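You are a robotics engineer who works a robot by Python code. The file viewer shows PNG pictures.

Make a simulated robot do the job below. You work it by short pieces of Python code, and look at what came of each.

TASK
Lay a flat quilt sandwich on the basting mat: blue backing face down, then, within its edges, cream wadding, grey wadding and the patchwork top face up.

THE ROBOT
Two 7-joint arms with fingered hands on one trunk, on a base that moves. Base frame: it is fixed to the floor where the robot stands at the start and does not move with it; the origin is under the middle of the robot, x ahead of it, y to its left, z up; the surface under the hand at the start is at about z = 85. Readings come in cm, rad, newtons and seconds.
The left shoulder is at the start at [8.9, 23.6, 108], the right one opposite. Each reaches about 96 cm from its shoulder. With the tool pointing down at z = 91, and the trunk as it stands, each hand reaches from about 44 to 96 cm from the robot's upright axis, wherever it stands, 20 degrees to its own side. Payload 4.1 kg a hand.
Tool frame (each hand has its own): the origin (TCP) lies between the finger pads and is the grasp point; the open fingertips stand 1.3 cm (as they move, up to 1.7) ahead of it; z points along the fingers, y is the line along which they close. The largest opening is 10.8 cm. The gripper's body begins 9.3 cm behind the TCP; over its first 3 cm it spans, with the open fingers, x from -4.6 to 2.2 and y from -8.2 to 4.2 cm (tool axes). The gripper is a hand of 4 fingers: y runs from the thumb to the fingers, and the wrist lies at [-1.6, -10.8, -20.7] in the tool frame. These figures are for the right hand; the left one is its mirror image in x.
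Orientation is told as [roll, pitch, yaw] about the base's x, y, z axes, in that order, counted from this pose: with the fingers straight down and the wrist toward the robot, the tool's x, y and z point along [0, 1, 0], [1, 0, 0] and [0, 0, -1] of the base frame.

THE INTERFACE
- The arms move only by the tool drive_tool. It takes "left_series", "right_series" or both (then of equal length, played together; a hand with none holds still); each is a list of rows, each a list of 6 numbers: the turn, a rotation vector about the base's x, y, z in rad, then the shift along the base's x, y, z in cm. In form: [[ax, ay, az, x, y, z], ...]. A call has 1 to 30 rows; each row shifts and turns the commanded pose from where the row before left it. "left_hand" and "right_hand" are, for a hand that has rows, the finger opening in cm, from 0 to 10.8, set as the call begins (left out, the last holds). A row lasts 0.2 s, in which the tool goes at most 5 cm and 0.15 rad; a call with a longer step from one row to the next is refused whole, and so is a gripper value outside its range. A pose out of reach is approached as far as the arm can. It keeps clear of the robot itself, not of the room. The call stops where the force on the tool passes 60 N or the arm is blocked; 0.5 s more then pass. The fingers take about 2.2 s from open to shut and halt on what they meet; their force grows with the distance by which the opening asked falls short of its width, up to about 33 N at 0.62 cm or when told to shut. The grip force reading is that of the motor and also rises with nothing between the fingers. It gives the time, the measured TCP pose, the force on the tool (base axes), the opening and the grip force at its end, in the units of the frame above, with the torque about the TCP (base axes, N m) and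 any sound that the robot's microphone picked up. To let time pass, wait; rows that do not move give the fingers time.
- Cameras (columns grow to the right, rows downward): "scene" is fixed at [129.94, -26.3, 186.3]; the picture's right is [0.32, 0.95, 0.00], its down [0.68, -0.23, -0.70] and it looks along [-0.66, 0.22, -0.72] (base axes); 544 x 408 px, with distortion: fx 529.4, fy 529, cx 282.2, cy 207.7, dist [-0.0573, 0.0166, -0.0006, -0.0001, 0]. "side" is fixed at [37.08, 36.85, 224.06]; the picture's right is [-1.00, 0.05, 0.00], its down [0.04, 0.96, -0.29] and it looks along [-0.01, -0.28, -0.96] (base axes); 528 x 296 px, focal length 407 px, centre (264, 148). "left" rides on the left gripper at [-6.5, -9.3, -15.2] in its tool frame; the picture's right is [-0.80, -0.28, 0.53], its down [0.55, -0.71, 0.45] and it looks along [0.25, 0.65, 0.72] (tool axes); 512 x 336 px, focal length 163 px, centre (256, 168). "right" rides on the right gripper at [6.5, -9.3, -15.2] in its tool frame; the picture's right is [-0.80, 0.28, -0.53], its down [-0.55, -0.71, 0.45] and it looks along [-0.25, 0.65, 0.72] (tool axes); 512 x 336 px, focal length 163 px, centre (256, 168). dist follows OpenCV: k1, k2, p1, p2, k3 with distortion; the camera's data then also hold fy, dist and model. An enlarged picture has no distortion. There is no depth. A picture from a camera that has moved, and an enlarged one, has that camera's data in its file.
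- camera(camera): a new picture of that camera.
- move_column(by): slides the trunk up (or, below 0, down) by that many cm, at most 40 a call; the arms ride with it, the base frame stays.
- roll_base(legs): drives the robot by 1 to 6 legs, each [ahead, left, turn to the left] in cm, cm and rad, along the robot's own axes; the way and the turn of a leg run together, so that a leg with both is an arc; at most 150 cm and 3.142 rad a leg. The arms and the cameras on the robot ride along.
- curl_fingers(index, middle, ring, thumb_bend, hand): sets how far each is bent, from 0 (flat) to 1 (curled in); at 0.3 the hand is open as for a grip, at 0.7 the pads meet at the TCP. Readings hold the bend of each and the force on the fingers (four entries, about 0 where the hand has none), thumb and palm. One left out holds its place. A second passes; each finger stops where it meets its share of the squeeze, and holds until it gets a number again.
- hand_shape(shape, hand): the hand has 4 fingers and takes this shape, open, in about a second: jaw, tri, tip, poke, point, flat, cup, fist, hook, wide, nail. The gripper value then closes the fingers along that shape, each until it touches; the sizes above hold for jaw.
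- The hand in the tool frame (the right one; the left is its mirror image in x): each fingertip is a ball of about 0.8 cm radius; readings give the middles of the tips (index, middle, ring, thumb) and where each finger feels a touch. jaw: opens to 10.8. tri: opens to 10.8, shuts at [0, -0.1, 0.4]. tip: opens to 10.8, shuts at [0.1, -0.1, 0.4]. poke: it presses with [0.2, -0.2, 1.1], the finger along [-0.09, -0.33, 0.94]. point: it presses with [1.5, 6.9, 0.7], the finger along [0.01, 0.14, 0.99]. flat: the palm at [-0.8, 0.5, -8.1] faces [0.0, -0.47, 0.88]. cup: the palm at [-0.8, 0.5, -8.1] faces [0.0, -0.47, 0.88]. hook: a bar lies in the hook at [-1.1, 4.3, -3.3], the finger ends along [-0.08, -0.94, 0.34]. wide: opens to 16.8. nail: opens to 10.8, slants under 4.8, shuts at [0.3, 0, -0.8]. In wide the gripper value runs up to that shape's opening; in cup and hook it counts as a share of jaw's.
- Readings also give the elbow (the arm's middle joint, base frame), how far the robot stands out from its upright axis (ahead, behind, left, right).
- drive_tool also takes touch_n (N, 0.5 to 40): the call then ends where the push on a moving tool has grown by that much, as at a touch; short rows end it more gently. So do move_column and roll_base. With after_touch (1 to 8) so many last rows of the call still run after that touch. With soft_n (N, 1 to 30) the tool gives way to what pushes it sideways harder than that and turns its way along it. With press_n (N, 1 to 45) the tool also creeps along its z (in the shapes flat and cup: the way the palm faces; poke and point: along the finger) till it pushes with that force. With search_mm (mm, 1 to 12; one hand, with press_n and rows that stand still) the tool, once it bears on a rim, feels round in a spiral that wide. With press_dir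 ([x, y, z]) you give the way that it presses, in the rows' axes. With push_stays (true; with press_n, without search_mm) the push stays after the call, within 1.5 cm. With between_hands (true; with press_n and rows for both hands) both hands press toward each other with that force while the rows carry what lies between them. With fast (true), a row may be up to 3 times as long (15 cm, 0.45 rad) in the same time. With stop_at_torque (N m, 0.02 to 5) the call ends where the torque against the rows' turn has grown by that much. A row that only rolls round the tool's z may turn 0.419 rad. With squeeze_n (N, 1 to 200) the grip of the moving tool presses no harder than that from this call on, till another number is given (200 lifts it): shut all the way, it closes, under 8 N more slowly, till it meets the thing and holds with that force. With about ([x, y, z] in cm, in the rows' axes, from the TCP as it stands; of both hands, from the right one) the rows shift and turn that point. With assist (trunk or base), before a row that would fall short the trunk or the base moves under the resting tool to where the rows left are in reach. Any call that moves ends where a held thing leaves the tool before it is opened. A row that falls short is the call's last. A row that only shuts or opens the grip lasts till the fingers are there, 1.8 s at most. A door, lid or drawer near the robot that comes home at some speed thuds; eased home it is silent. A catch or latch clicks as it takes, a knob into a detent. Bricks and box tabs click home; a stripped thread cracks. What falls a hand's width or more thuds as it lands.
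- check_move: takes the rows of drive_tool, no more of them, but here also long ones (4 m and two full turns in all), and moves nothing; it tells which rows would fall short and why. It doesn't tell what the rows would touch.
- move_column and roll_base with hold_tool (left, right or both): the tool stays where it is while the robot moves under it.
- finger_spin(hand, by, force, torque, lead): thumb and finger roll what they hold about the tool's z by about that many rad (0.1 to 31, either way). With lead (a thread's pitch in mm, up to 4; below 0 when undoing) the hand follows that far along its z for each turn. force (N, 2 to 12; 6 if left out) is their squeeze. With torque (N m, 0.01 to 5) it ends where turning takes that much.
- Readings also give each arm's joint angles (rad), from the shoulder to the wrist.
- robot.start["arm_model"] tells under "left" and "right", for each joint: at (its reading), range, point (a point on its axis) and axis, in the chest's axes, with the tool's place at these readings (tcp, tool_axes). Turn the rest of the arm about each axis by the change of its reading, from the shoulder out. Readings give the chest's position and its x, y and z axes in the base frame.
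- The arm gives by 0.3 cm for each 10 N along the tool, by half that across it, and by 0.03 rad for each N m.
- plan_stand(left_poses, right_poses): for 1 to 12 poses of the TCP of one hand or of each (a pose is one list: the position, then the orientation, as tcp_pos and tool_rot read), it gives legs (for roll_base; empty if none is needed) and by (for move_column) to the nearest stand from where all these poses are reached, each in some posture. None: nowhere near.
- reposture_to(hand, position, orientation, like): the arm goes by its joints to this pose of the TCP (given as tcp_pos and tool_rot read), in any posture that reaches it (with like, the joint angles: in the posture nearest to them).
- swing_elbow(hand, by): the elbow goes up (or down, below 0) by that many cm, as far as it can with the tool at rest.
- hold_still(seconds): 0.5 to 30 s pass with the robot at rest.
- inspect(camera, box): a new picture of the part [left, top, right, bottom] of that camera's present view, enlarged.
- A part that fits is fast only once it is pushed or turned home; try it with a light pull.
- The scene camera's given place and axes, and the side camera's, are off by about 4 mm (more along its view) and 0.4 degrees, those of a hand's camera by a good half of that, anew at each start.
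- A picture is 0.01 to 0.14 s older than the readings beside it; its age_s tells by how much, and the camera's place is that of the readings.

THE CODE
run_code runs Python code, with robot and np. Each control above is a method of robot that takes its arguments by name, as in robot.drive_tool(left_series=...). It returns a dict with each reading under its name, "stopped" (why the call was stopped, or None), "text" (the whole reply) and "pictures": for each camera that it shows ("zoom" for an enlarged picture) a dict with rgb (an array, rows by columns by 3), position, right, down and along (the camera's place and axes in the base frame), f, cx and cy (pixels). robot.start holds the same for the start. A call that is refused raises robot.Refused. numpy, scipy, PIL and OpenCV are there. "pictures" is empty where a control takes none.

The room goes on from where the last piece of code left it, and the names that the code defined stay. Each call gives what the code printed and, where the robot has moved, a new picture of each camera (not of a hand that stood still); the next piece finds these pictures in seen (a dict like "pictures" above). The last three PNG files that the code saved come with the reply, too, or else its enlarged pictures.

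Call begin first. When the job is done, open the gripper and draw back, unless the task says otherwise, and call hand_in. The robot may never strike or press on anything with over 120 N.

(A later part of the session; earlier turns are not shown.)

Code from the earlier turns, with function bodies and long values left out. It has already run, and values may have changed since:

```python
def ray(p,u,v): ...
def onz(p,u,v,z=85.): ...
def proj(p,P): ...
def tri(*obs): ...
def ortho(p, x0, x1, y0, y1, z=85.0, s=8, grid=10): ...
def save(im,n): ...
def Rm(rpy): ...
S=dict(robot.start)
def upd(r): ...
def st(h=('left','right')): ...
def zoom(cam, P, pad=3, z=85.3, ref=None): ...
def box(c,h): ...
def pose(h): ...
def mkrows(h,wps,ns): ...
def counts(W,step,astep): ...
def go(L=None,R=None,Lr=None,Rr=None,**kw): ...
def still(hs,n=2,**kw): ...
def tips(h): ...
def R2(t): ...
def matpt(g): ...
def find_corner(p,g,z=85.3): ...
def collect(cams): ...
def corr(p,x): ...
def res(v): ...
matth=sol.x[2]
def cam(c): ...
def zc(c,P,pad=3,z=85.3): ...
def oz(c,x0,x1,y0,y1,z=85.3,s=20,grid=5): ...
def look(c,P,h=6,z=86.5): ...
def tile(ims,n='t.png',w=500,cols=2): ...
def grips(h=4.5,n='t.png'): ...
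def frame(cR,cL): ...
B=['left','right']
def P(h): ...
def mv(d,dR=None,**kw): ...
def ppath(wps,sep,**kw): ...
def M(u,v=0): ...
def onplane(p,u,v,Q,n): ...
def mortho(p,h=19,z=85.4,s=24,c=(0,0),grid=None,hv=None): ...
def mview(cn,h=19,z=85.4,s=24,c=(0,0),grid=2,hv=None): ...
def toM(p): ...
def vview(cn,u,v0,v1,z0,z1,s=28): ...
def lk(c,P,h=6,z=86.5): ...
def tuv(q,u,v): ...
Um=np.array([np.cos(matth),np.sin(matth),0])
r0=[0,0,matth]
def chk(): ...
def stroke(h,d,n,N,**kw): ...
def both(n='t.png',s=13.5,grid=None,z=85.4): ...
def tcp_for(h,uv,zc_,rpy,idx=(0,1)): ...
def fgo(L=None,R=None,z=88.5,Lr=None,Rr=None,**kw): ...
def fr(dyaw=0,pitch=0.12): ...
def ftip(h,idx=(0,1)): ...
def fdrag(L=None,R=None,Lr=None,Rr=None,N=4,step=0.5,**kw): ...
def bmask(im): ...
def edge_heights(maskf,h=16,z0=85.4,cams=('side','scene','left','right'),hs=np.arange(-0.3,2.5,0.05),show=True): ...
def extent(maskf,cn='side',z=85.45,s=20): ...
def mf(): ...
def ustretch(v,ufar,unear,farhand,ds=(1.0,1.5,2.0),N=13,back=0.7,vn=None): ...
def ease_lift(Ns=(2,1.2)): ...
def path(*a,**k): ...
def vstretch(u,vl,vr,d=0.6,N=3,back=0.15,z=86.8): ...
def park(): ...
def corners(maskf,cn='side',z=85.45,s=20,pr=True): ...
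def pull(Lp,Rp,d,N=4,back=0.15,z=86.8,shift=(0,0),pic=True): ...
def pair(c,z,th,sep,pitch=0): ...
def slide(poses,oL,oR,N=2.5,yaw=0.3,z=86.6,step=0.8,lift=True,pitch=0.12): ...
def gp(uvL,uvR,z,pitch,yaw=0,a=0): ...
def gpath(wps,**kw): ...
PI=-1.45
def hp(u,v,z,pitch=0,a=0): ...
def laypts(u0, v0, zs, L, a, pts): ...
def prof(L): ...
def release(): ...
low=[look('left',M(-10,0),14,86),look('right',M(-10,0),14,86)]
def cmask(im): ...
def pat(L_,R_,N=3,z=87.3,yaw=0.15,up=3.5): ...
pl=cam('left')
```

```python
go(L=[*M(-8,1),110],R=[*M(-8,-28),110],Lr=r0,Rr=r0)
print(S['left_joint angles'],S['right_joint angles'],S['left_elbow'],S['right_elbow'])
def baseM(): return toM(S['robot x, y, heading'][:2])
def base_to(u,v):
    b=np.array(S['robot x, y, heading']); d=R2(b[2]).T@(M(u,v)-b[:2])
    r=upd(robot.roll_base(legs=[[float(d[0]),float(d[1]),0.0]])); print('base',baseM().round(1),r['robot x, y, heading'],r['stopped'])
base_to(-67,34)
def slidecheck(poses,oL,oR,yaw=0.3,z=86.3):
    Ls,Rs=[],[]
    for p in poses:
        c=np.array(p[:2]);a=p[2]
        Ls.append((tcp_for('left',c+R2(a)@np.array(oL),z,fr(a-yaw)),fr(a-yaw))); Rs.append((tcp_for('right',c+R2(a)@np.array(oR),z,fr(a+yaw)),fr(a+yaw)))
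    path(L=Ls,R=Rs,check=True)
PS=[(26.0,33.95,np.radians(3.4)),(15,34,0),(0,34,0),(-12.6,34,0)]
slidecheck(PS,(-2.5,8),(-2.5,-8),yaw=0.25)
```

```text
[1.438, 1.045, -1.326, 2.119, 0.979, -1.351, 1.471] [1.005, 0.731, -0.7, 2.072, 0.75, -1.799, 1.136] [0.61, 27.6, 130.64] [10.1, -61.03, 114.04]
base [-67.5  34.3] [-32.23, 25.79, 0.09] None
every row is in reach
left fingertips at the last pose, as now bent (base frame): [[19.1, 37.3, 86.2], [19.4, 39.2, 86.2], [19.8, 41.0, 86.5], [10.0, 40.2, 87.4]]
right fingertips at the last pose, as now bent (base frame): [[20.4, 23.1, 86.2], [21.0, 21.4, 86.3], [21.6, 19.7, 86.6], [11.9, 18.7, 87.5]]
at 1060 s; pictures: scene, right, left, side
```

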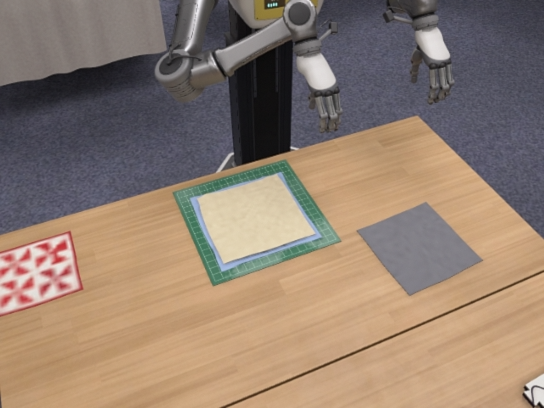

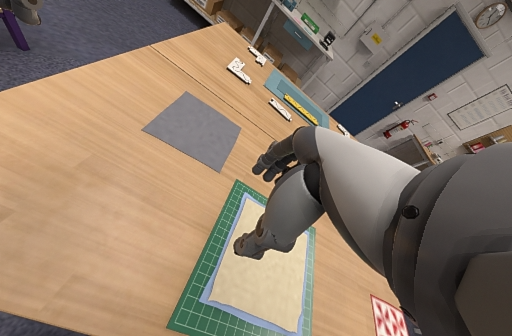

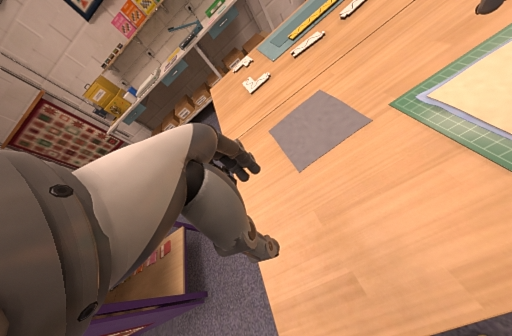

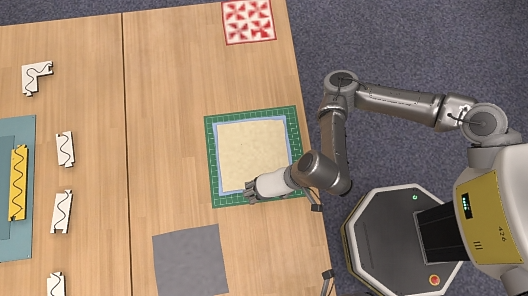

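```python
PS=[(26.0,33.95,np.radians(3.4)),(18,31,0),(2,31,0),(-12.4,31,0)]
slide(PS,(-2.5,8),(-2.5,-8),yaw=0.25,z=86.6)
mv(np.array([0,0,6]))
base_to(-89,31)
gpath([((-33,39.5),(-33,22.5),97,-0.6),((-31,39.5),(-31,22.5),85,PI),((-22,39.5),(-22,22.5),85,PI)],check=True)
save(np.hstack([mview('scene',h=16,hv=16,c=(-13,31),z=85.3,s=20),mview('side',h=16,hv=16,c=(-13,31),z=85.3,s=20)]),'a.png')
```

```text
[('left', [0.07, -0.06, 1.41]), ('right', [-0.17, 0.07, 1.42])] [23.25 41.84 86.  ] [24.18 25.82 86.16]
[15.08 38.9  85.97] [14.85 22.87 86.03] [0.3, 0.6, 2.6] [-1.0, 0.5, 2.6]
[-0.63 39.1  86.09] [-0.37 23.1  86.08] [-0.1, -0.2, 1.9] [0.7, 0.1, 2.8]
[-15.    38.98  86.04] [-15.    22.99  86.08] [-0.5, 0.5, 1.3] [0.0, -0.2, 2.4]
base [-88.9  30.6] [-53.25, 20.12, 0.097] None
every row is in reach
left fingertips at the last pose, as now bent (base frame): [[13.7, 34.3, 89.7], [13.5, 36.2, 89.7], [13.0, 38.0, 89.8], [12.3, 35.6, 80.3]]
right fingertips at the last pose, as now bent (base frame): [[15.1, 19.1, 89.7], [15.2, 17.2, 89.7], [15.1, 15.4, 89.7], [13.9, 17.6, 80.2]]
at 1089 s; pictures: scene, right, left, side, a.png
```

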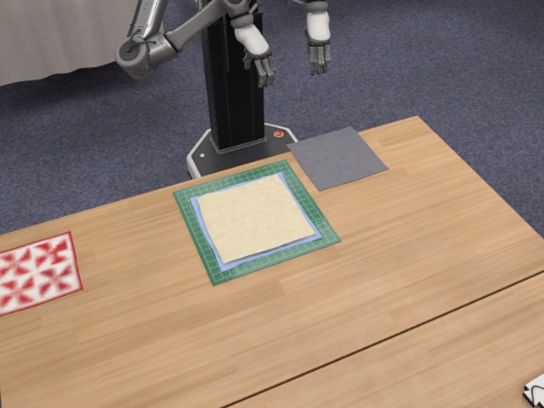

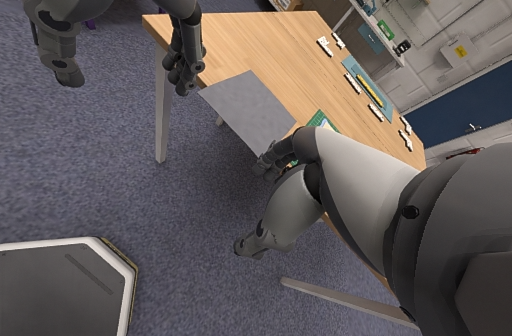

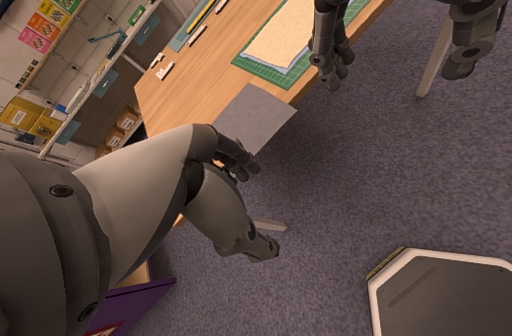

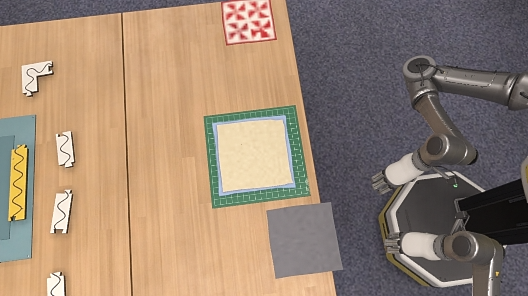

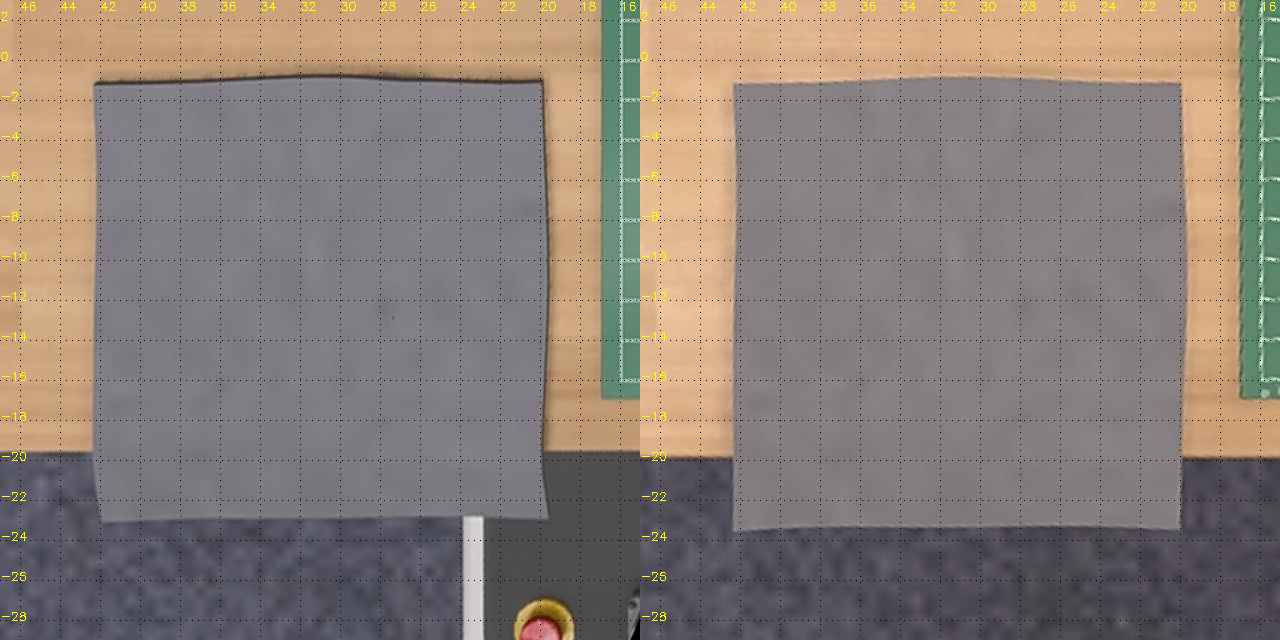

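```python
ROLL=0.07
def gp(uvL,uvR,z,pitch,yaw=0,a=0):
    return ([*M(*uvL),z],[-ROLL,pitch,matth+a-yaw]),([*M(*uvR),z],[ROLL,pitch,matth+a+yaw])
sep=17.0; vg=31.1
gpath([hp(-34,vg,97,-0.6),hp(-31,vg,85,PI)],left_hand=6,right_hand=6); st()
gpath([hp(-25,vg,85,PI)],step=1.5)
gpath([hp(-22.1,vg,85,PI)],step=0.6); st(); print(ftip('left',(0,1,3)),ftip('right',(0,1,3)))
still(B,8,left_hand=1.2,right_hand=1.2)
still(B,10,left_hand=0,right_hand=0,squeeze_n=6); st(); print(S['left_fingertips'],S['right_fingertips'])
tile([look('left',M(-22,vg+8.5),4.5,85),look('right',M(-22,vg-8.5),4.5,85),look('scene',M(-22,vg),12,85),look('side',M(-26,vg),12,85)])
```

```text
left pos [3.65, 34.44, 84.92] rot [-0.066, -1.455, 0.089] F [-1.5, 0.1, -1.4] w 6.03 gf 0.1 ff [0.0, 0.0, 0.0, 0.0, 0.0, 0.0]
right pos [5.32, 17.43, 85.08] rot [0.1, -1.453, 0.063] F [1.4, 0.3, 0.1] w 6.01 gf 0.0 ff [0.0, 0.0, 0.0, 0.1, 0.1, 0.0]
t 1092.8 stopped None
left pos [12.36, 35.3, 84.97] rot [-0.088, -1.459, 0.101] F [0.1, 0.0, 0.5] w 6.03 gf 0.1 ff [0.0, 0.0, 0.0, 0.0, 0.0, 0.0]
right pos [14.07, 18.16, 85.03] rot [0.101, -1.448, 0.061] F [-0.7, -0.4, 0.1] w 6.01 gf 0.1 ff [0.0, 0.0, 0.1, 0.0, 0.0, 0.0]
t 1095.8 stopped None
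[-21.66  39.85  86.09] [-21.52  22.32  86.24]
left pos [12.35, 35.27, 84.97] rot [-0.089, -1.459, 0.103] F [0.5, -0.7, 0.0] w 0.0 gf 6.5 ff [0.1, 0.0, 0.1, 0.0, 0.0, 0.0]
right pos [14.04, 18.18, 85.03] rot [0.098, -1.449, 0.062] F [-0.3, 1.9, -0.1] w 0.0 gf 6.2 ff [0.0, 0.0, 0.0, 0.1, 0.0, 0.0]
t 1102.0 stopped None
[[-1.04, 0.61, 0.54], [0.98, 0.62, 0.5], [2.74, 0.05, 0.08], [-0.08, -0.85, 0.47]] [[0.99, 0.42, 0.56], [-1.03, 0.27, 0.56], [-2.56, 0.01, 0.06], [0.13, -0.95, 0.48]]
at 1102 s; pictures: scene, right, left, side, t.png
```

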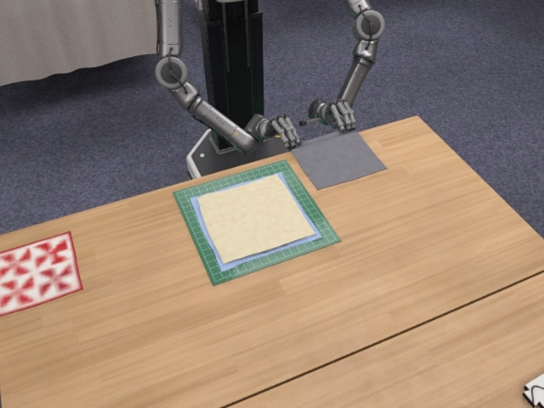

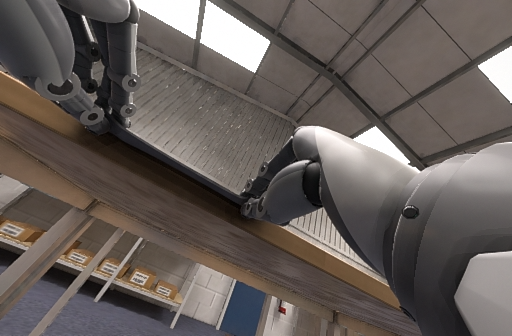

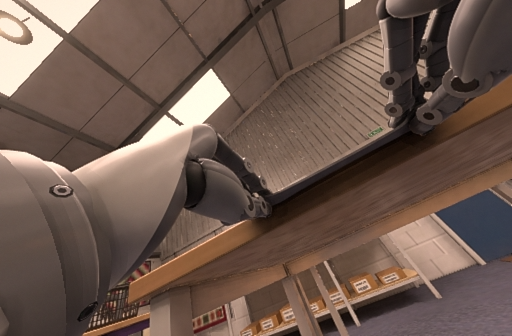

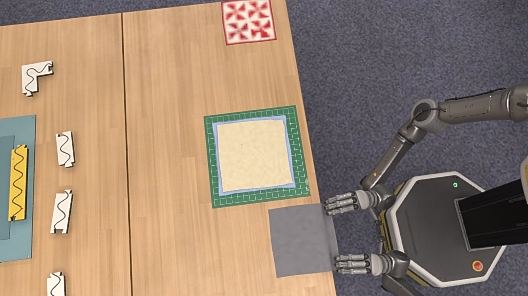

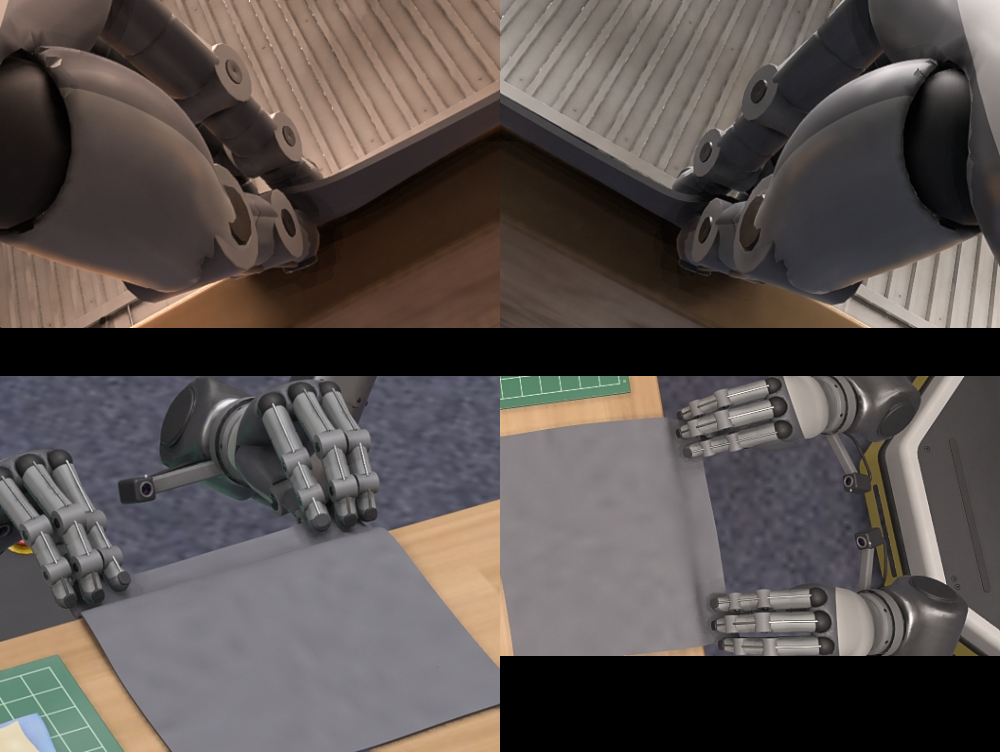

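```python
a=mview('side',h=16,hv=16,c=(-13,31),z=85.3,s=16)
gpath([hp(-22.1,vg,89,-1.35)],step=0.7); st()
b=mview('side',h=16,hv=16,c=(-13,31),z=85.3,s=16)
gpath([hp(-20,vg,97,-0.9)],step=1.0,astep=0.06)
gpath([hp(-15,vg,105,-0.4),hp(-11,vg,111,0)],step=1.0,astep=0.06); still(B,8); st(); print(S['left_fingertips'],S['right_fingertips'])
save(np.hstack([a,b]),'a.png'); save(vview('scene',-11,17,45,86,114,s=22),'b.png')
```

```text
left pos [12.59, 35.16, 88.86] rot [-0.053, -1.34, 0.08] F [0.0, -0.1, -0.6] w 0.0 gf 5.9 ff [0.0, 0.0, 0.0, 0.1, 0.0, 0.0]
right pos [14.08, 18.33, 88.99] rot [0.051, -1.352, 0.11] F [0.4, 0.5, -0.5] w 0.0 gf 5.4 ff [0.0, 0.1, 0.1, 0.1, 0.0, 0.1]
t 1103.7 stopped None
left pos [23.46, 36.15, 110.94] rot [-0.069, -0.002, 0.097] F [0.2, -2.2, 0.5] w 0.0 gf 5.9 ff [0.0, 0.0, 0.0, 0.1, 0.0, 0.1]
right pos [25.06, 19.1, 111.05] rot [0.065, -0.005, 0.095] F [-0.1, 3.4, -0.2] w 0.0 gf 6.4 ff [0.0, 0.0, 0.1, 0.1, 0.1, 0.0]
t 1112.6 stopped None
[[-1.04, 0.43, 0.5], [1.01, 0.56, 0.52], [2.74, 0.05, 0.08], [-0.06, -0.9, 0.41]] [[1.06, 0.41, 0.5], [-0.95, 0.27, 0.54], [-2.56, 0.01, 0.06], [0.09, -1.02, 0.48]]
at 1113 s; pictures: scene, right, left, side, a.png, b.png
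```

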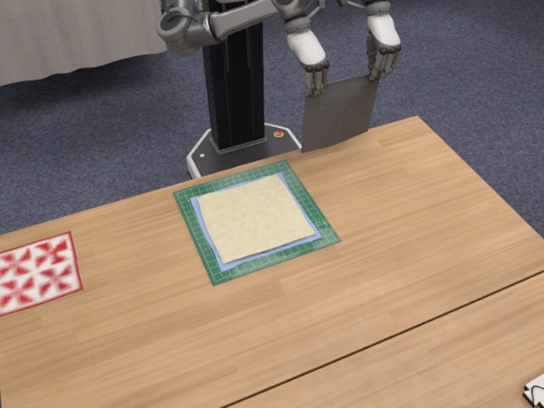

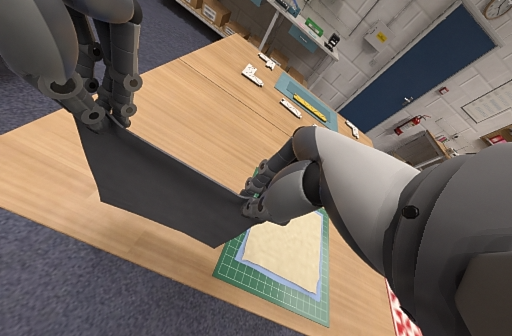

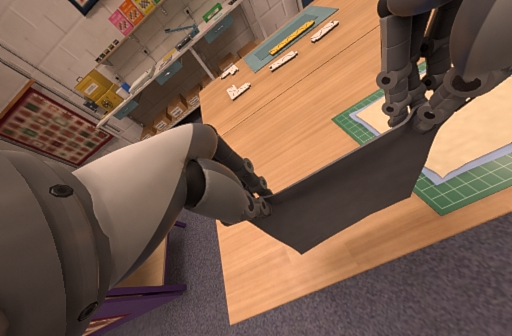

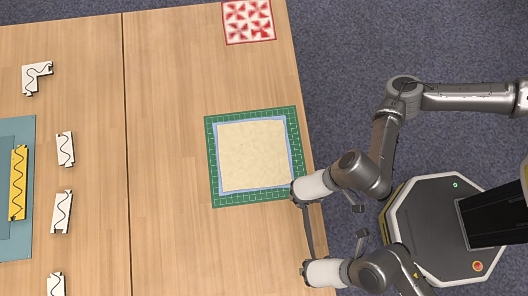

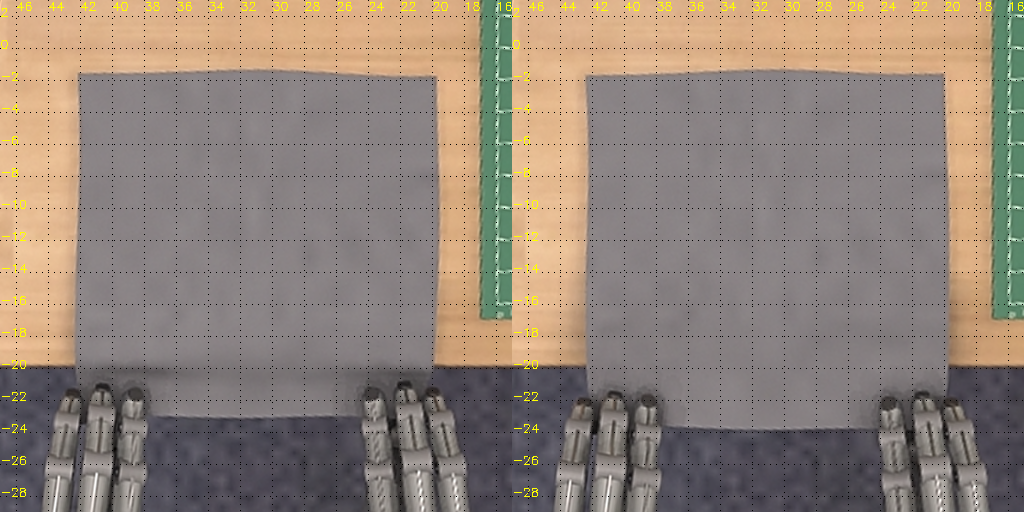

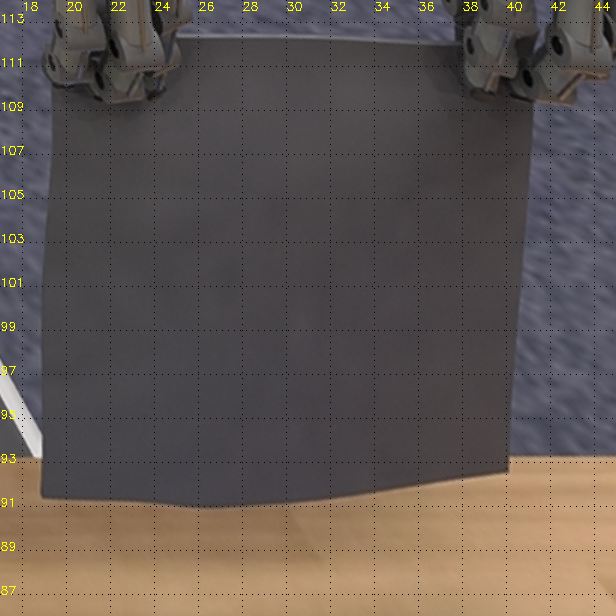

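```python
sep=16.8
gpath([hp(-11,vg,111,0)]); 
base_to(-72,14)
Lg=21.0
W=laypts(14,31,85.15,Lg,0,prof(Lg))
gpath([hp(14,31,109)]+W,check=True)
gpath([hp(14,31,109)],step=1.2); still(B,12); st()
ims=[]
gpath(W[:1],step=0.5); gpath(W[1:5],step=0.5,astep=0.04); ims.append(mview('scene',h=16,hv=16,c=(2,31),z=85.3,s=15))
gpath(W[5:7],step=0.6,astep=0.04); ims.append(mview('scene',h=16,hv=16,c=(2,31),z=85.3,s=15))
gpath(W[7:],step=0.5,astep=0.04); ims.append(mview('scene',h=16,hv=16,c=(2,31),z=85.3,s=15)); ims.append(mview('side',h=16,hv=16,c=(2,31),z=85.3,s=15)); st()
tile(ims,w=480)
```

```text
base [-71.8  13.9] [-34.71, 5.03, 0.092] None
every row is in reach
left fingertips at the last pose, as now bent (base frame): [[28.6, 35.4, 87.6], [28.5, 37.4, 87.5], [27.8, 39.1, 87.5], [27.4, 36.2, 86.8]]
right fingertips at the last pose, as now bent (base frame): [[29.9, 20.9, 87.6], [30.1, 18.9, 87.4], [29.8, 17.1, 87.5], [28.8, 19.9, 86.8]]
left pos [48.68, 38.32, 108.92] rot [-0.065, -0.004, 0.091] F [0.1, -0.1, -0.1] w 0.0 gf 5.8 ff [0.0, 0.0, 0.0, 0.1, 0.0, 0.1]
right pos [50.65, 21.9, 108.87] rot [0.068, 0.003, 0.089] F [-0.1, 0.7, 0.8] w 0.0 gf 5.9 ff [0.1, 0.0, 0.1, 0.0, 0.0, 0.0]
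t 1125.2 stopped None
left pos [27.6, 36.4, 87.71] rot [-0.072, -0.597, 0.095] F [0.0, -0.3, -0.1] w 0.0 gf 6.2 ff [0.1, 0.1, 0.0, 0.0, 0.0, 0.0]
right pos [29.22, 19.6, 87.82] rot [0.066, -0.604, 0.096] F [-0.2, 0.3, -0.5] w 0.0 gf 6.2 ff [0.0, 0.1, 0.1, 0.0, 0.0, 0.0]
t 1142.8 stopped None
at 1143 s; pictures: scene, right, left, side, t.png
```

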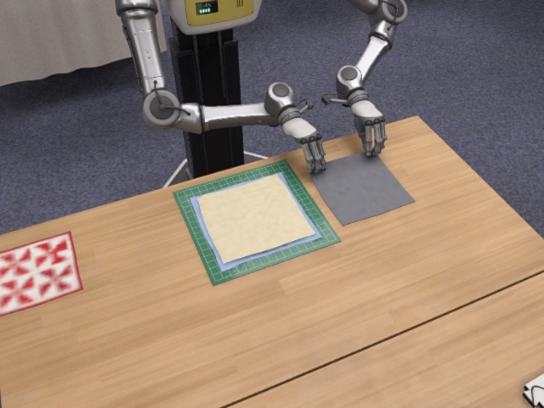

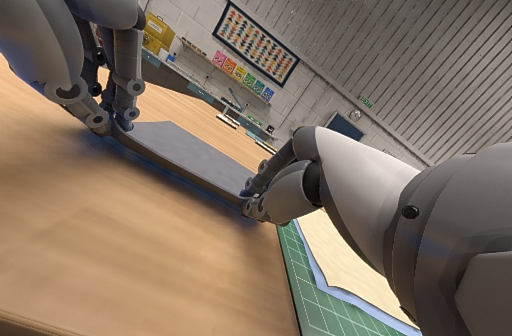

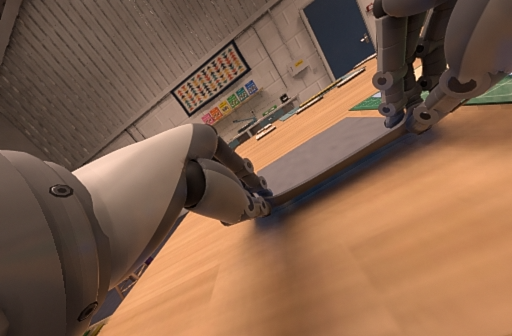

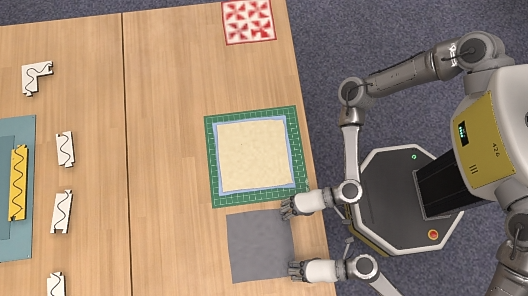

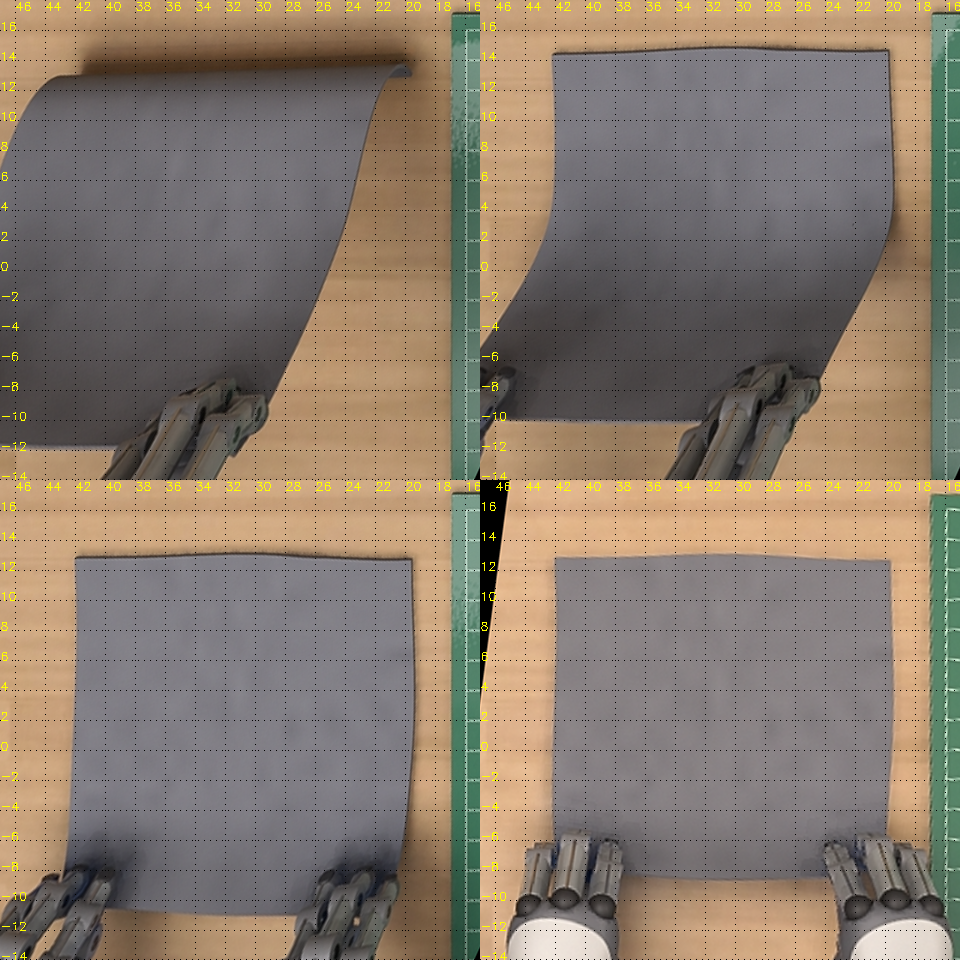

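```python
gpath(W[::-1][1:6]+[hp(9,31,104,-0.2),hp(13,31,108.5,-0.35)],step=1.0,astep=0.06); still(B,12)
Lg=20.5
def prof2(L,p0=-0.35): return [(0,L+0.5,p0),(1.5,L-0.1,p0),(3.8,L-0.8,p0),(5.8,L-2.1,p0),(7.6,L-4.2,p0),(10.4,L-8.2,p0),(L-7.7,10,p0),(L-3.7,6,min(p0,-0.4)),(L-1.4,3.7,-0.5),(L-0.4,2.6,-0.6)]
W=laypts(13,31,85.15,Lg,0,prof2(Lg))
ims=[]
def shot(): ims.append(mview('scene',h=16,hv=16,c=(2,31),z=85.3,s=11))
gpath(W[:1],step=0.5); shot()
for w in W[1:5]: gpath([w],step=0.5,astep=0.04); shot()
gpath(W[5:7],step=0.6,astep=0.04); shot()
gpath(W[7:8],step=0.6,astep=0.04); shot()
gpath(W[8:],step=0.5,astep=0.04); shot()
tile(ims,w=352,cols=4)
```

```text
at 1172 s; pictures: scene, side, t.png
```

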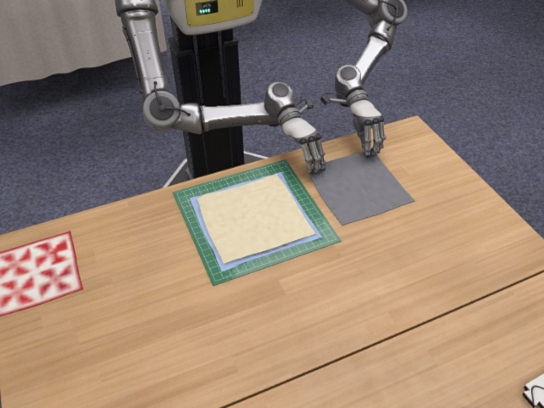

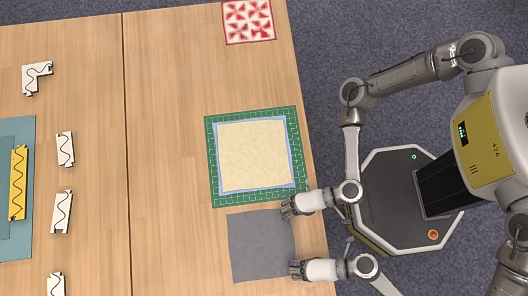

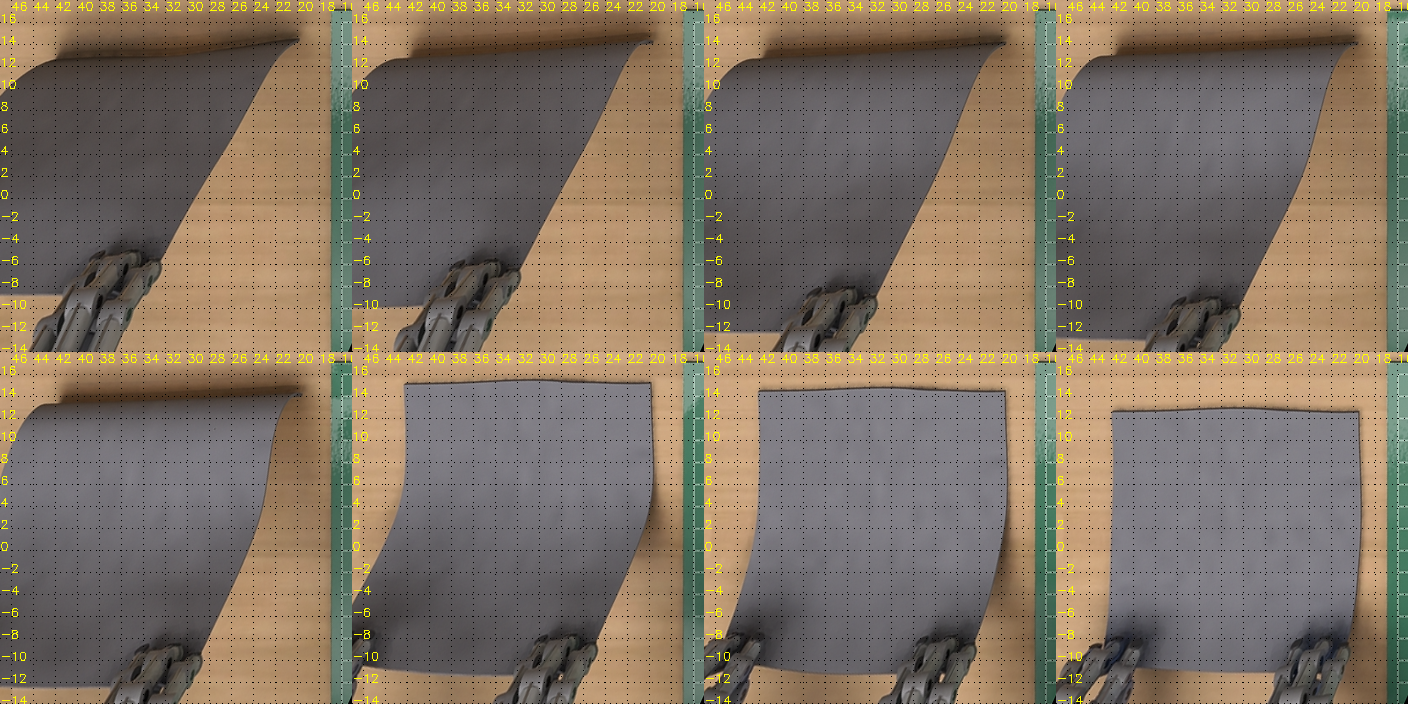

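```python
gpath(W[::-1][1:5]+[hp(3,31,102,-0.1),hp(8,31,106.5,0),hp(13,31,109,0)],step=1.0,astep=0.06); still(B,12)
PG=[(-1.5,21.6,0),(1,21.15,0),(4,20.7,0),(7,19.5,0),(9.5,17.4,0),(11.8,13.6,0),(14.2,10,-0.12),(17.7,6,-0.35),(19.2,3.7,-0.5),(19.8,2.6,-0.6)]
W=laypts(12,31,85.15,Lg,0,PG)
ims=[]
gpath(W[:1],step=0.5); still(B,5); shot()
for w in W[1:5]: gpath([w],step=0.4,astep=0.04); shot()
gpath(W[5:7],step=0.6,astep=0.04); shot()
gpath(W[7:8],step=0.6,astep=0.04); shot()
gpath(W[8:],step=0.5,astep=0.04); shot()
tile(ims,w=352,cols=4)
```

```text
at 1207 s; pictures: scene, right, left, side, t.png
```

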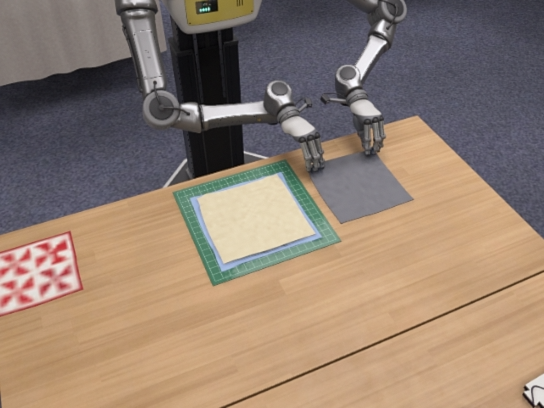

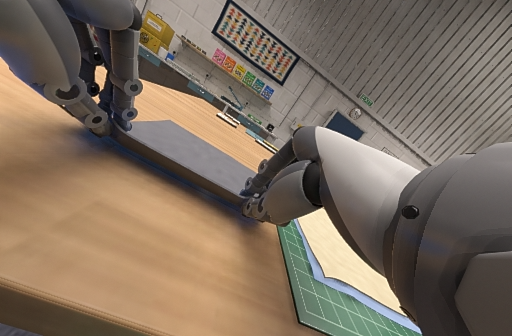

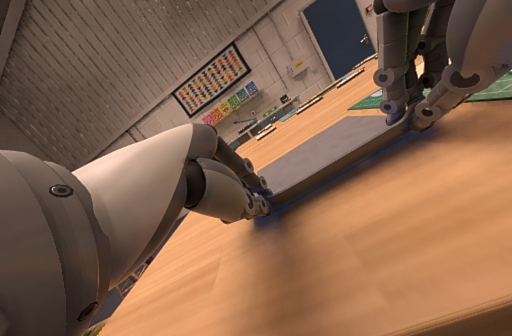

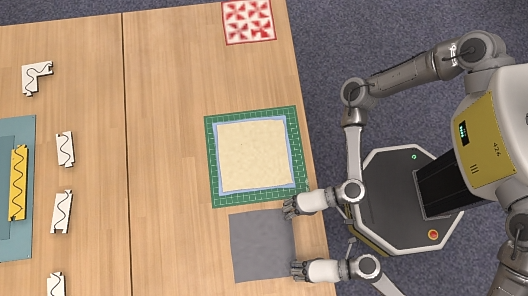

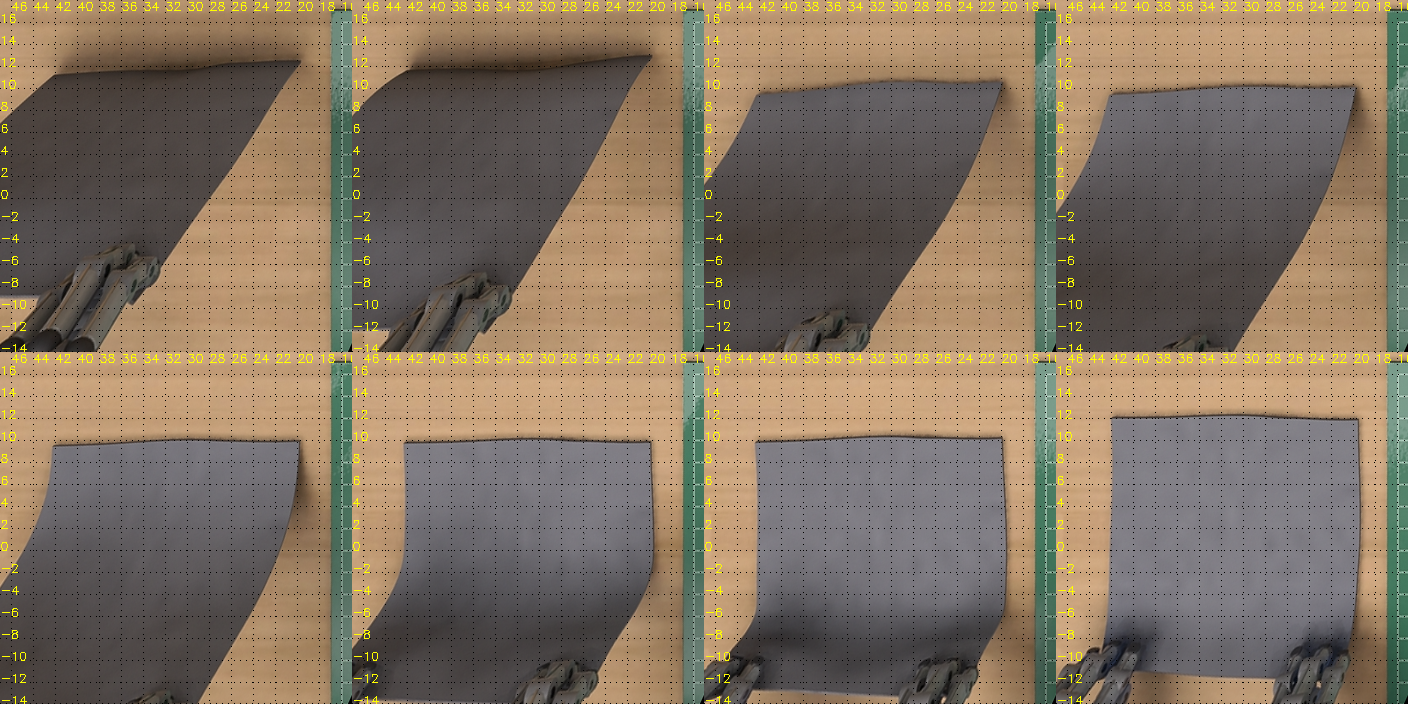

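```python
gpath(W[::-1][1:7]+[hp(10,31,110,0)],step=1.0,astep=0.06)
base_to(-72,2)
PG=[(-3.4,21.6,0),(-0.9,21.15,0),(2.1,20.7,0),(5.1,19.5,0),(7.6,17.4,0),(10.0,13.6,0),(13.2,10,-0.12),(17.3,6,-0.35),(19.3,3.7,-0.5),(20.0,2.6,-0.6)]
aG=np.radians(-0.4)
W=laypts(11.6,-0.7,85.9,Lg,aG,PG)
gpath([hp(15,-0.7,110,0,aG)]+W,check=True)
gpath([hp(15,-0.7,110,0,aG)],step=1.2); still(B,12)
ims=[]
def shot(): ims.append(mview('scene',h=16,hv=16,c=(2,0),z=86.2,s=11))
gpath(W[:1],step=0.5); still(B,5); shot()
for w in W[1:4]: gpath([w],step=0.4,astep=0.04); shot()
tile(ims,w=352,cols=4)
```

```text
base [-71.6   2.1] [-33.39, -6.73, 0.088] None
every row is in reach
left fingertips at the last pose, as now bent (base frame): [[29.9, 3.8, 88.5], [29.8, 5.7, 88.4], [29.1, 7.5, 88.3], [28.8, 4.6, 87.7]]
right fingertips at the last pose, as now bent (base frame): [[30.9, -10.8, 88.4], [31.1, -12.8, 88.2], [30.8, -14.5, 88.3], [29.9, -11.8, 87.6]]
at 1235 s; pictures: scene, right, left, side, t.png
```

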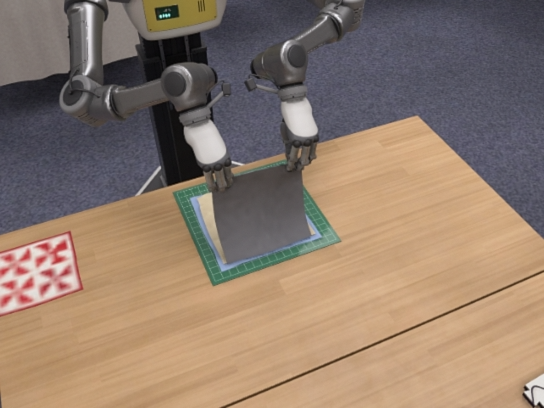

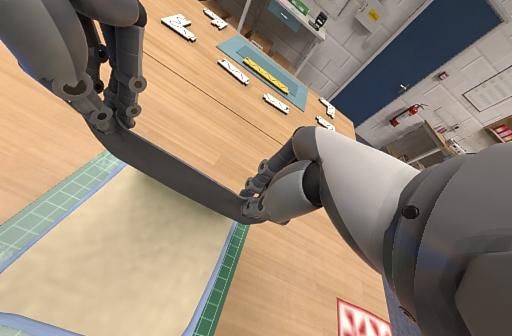

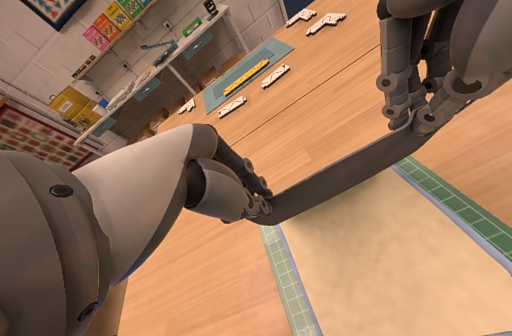

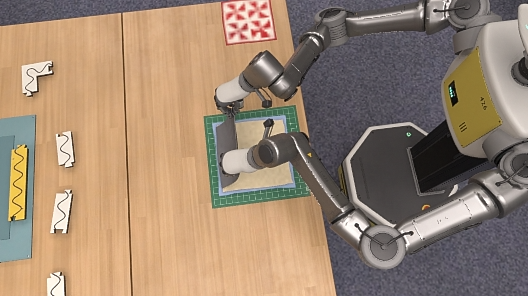

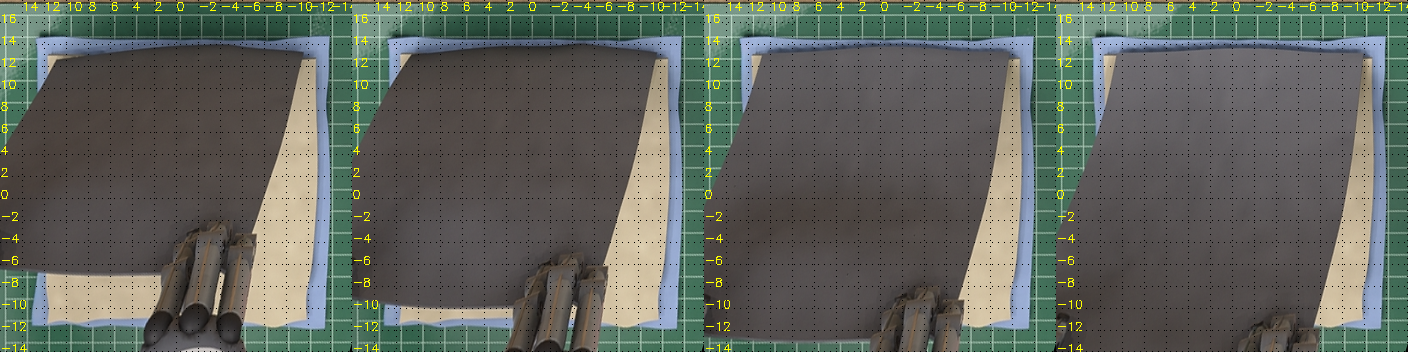

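```python
gpath([W[2],hp(12,-0.7,107.6,0,aG),hp(13.9,-0.7,109.5,0,aG)],step=0.5); still(B,12)
PG=[(-1.8,21.6,0),(0.7,21.15,0),(3.6,20.6,0),(6.3,19.4,0),(8.4,17.3,0),(10.6,13.6,0),(13.3,10,-0.12),(17.3,6,-0.35),(19.3,3.7,-0.5),(20.0,2.6,-0.6)]
W=laypts(12.1,-0.7,85.9,Lg,aG,PG)
ims=[]
gpath(W[:1],step=0.4); still(B,5); shot()
for w in W[1:4]: gpath([w],step=0.4,astep=0.04); shot()
gpath(W[4:7],step=0.5,astep=0.04)
tile(ims,w=352,cols=4)
save(np.vstack([mview('side',h=7,hv=17,c=(10,0),z=86.2,s=30,grid=1),mview('scene',h=7,hv=17,c=(10,0),z=86.3,s=30,grid=1)]),'a.png')
```

```text
at 1257 s; pictures: scene, right, left, side, t.png, a.png
```

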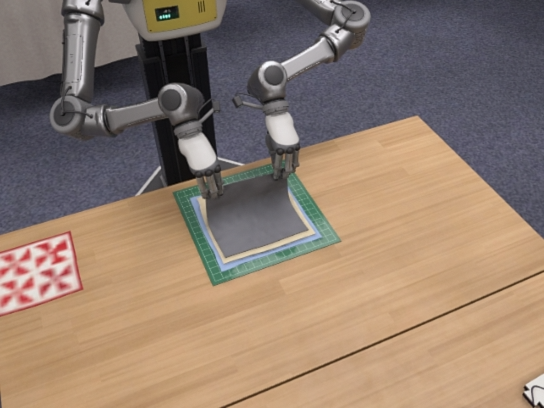

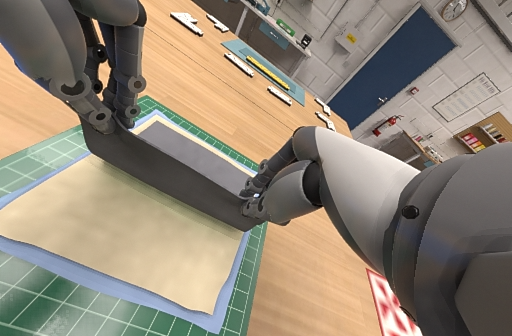

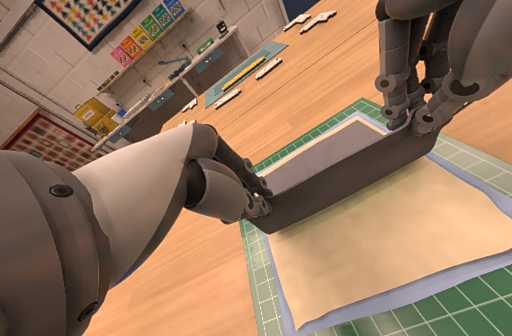

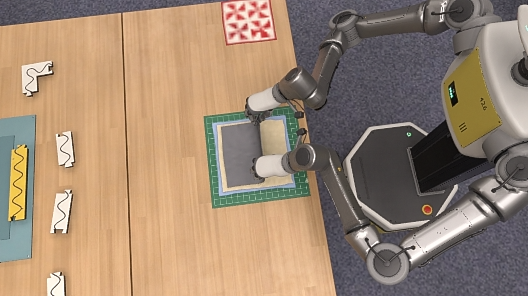

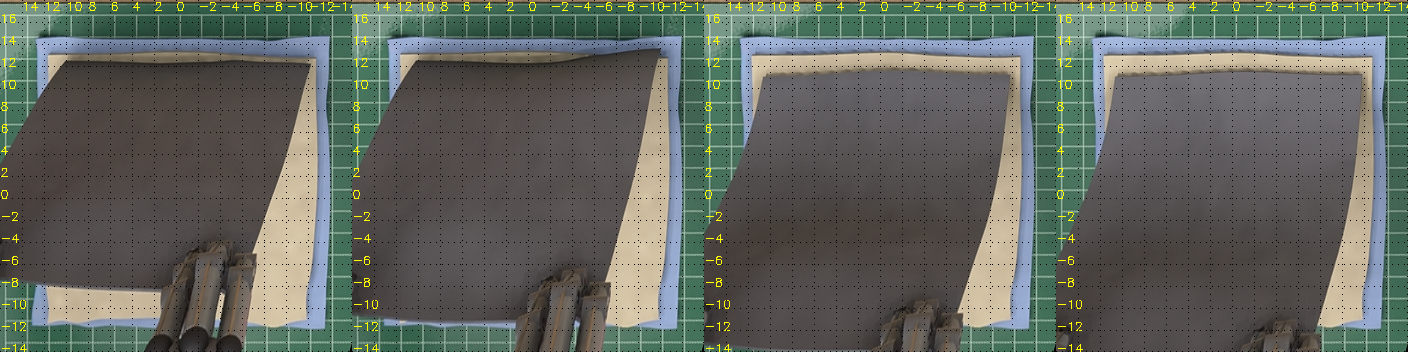

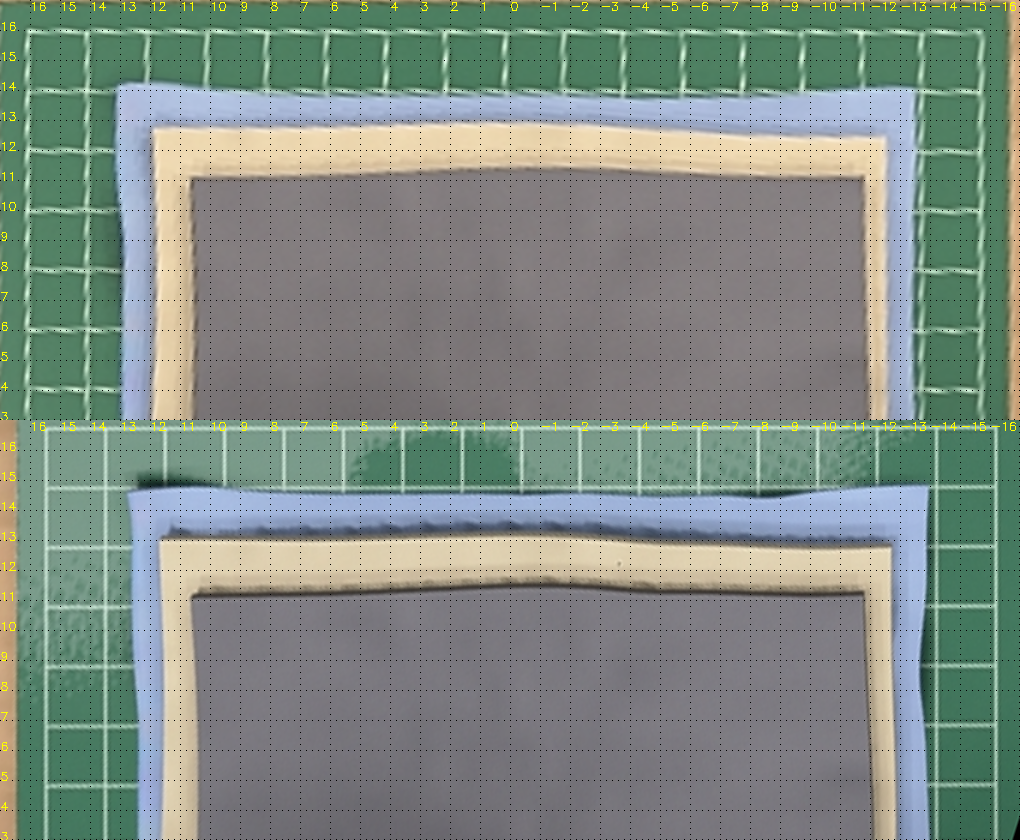

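```python
gpath([W[5],W[4],W[3],W[2],hp(12,-0.6,107.8,0,aG)],step=0.6,astep=0.05)
aG=np.radians(-0.9)
W=laypts(12.55,-0.55,85.9,Lg,aG,PG[:5])+laypts(12.0,-0.55,85.9,Lg,aG,PG[5:])
gpath([hp(14.35,-0.55,109.5,0,aG)],step=0.5); still(B,15)
ims=[]
gpath(W[:1],step=0.4); still(B,5); shot()
for w in W[1:4]: gpath([w],step=0.4,astep=0.04); shot()
gpath(W[4:7],step=0.5,astep=0.04)
tile(ims,w=352,cols=4)
save(np.vstack([mview('side',h=7,hv=17,c=(10,0),z=86.2,s=30,grid=1),mview('scene',h=7,hv=17,c=(10,0),z=86.2,s=30,grid=1)]),'a.png')
```

```text
at 1287 s; pictures: scene, side, t.png, a.png
```

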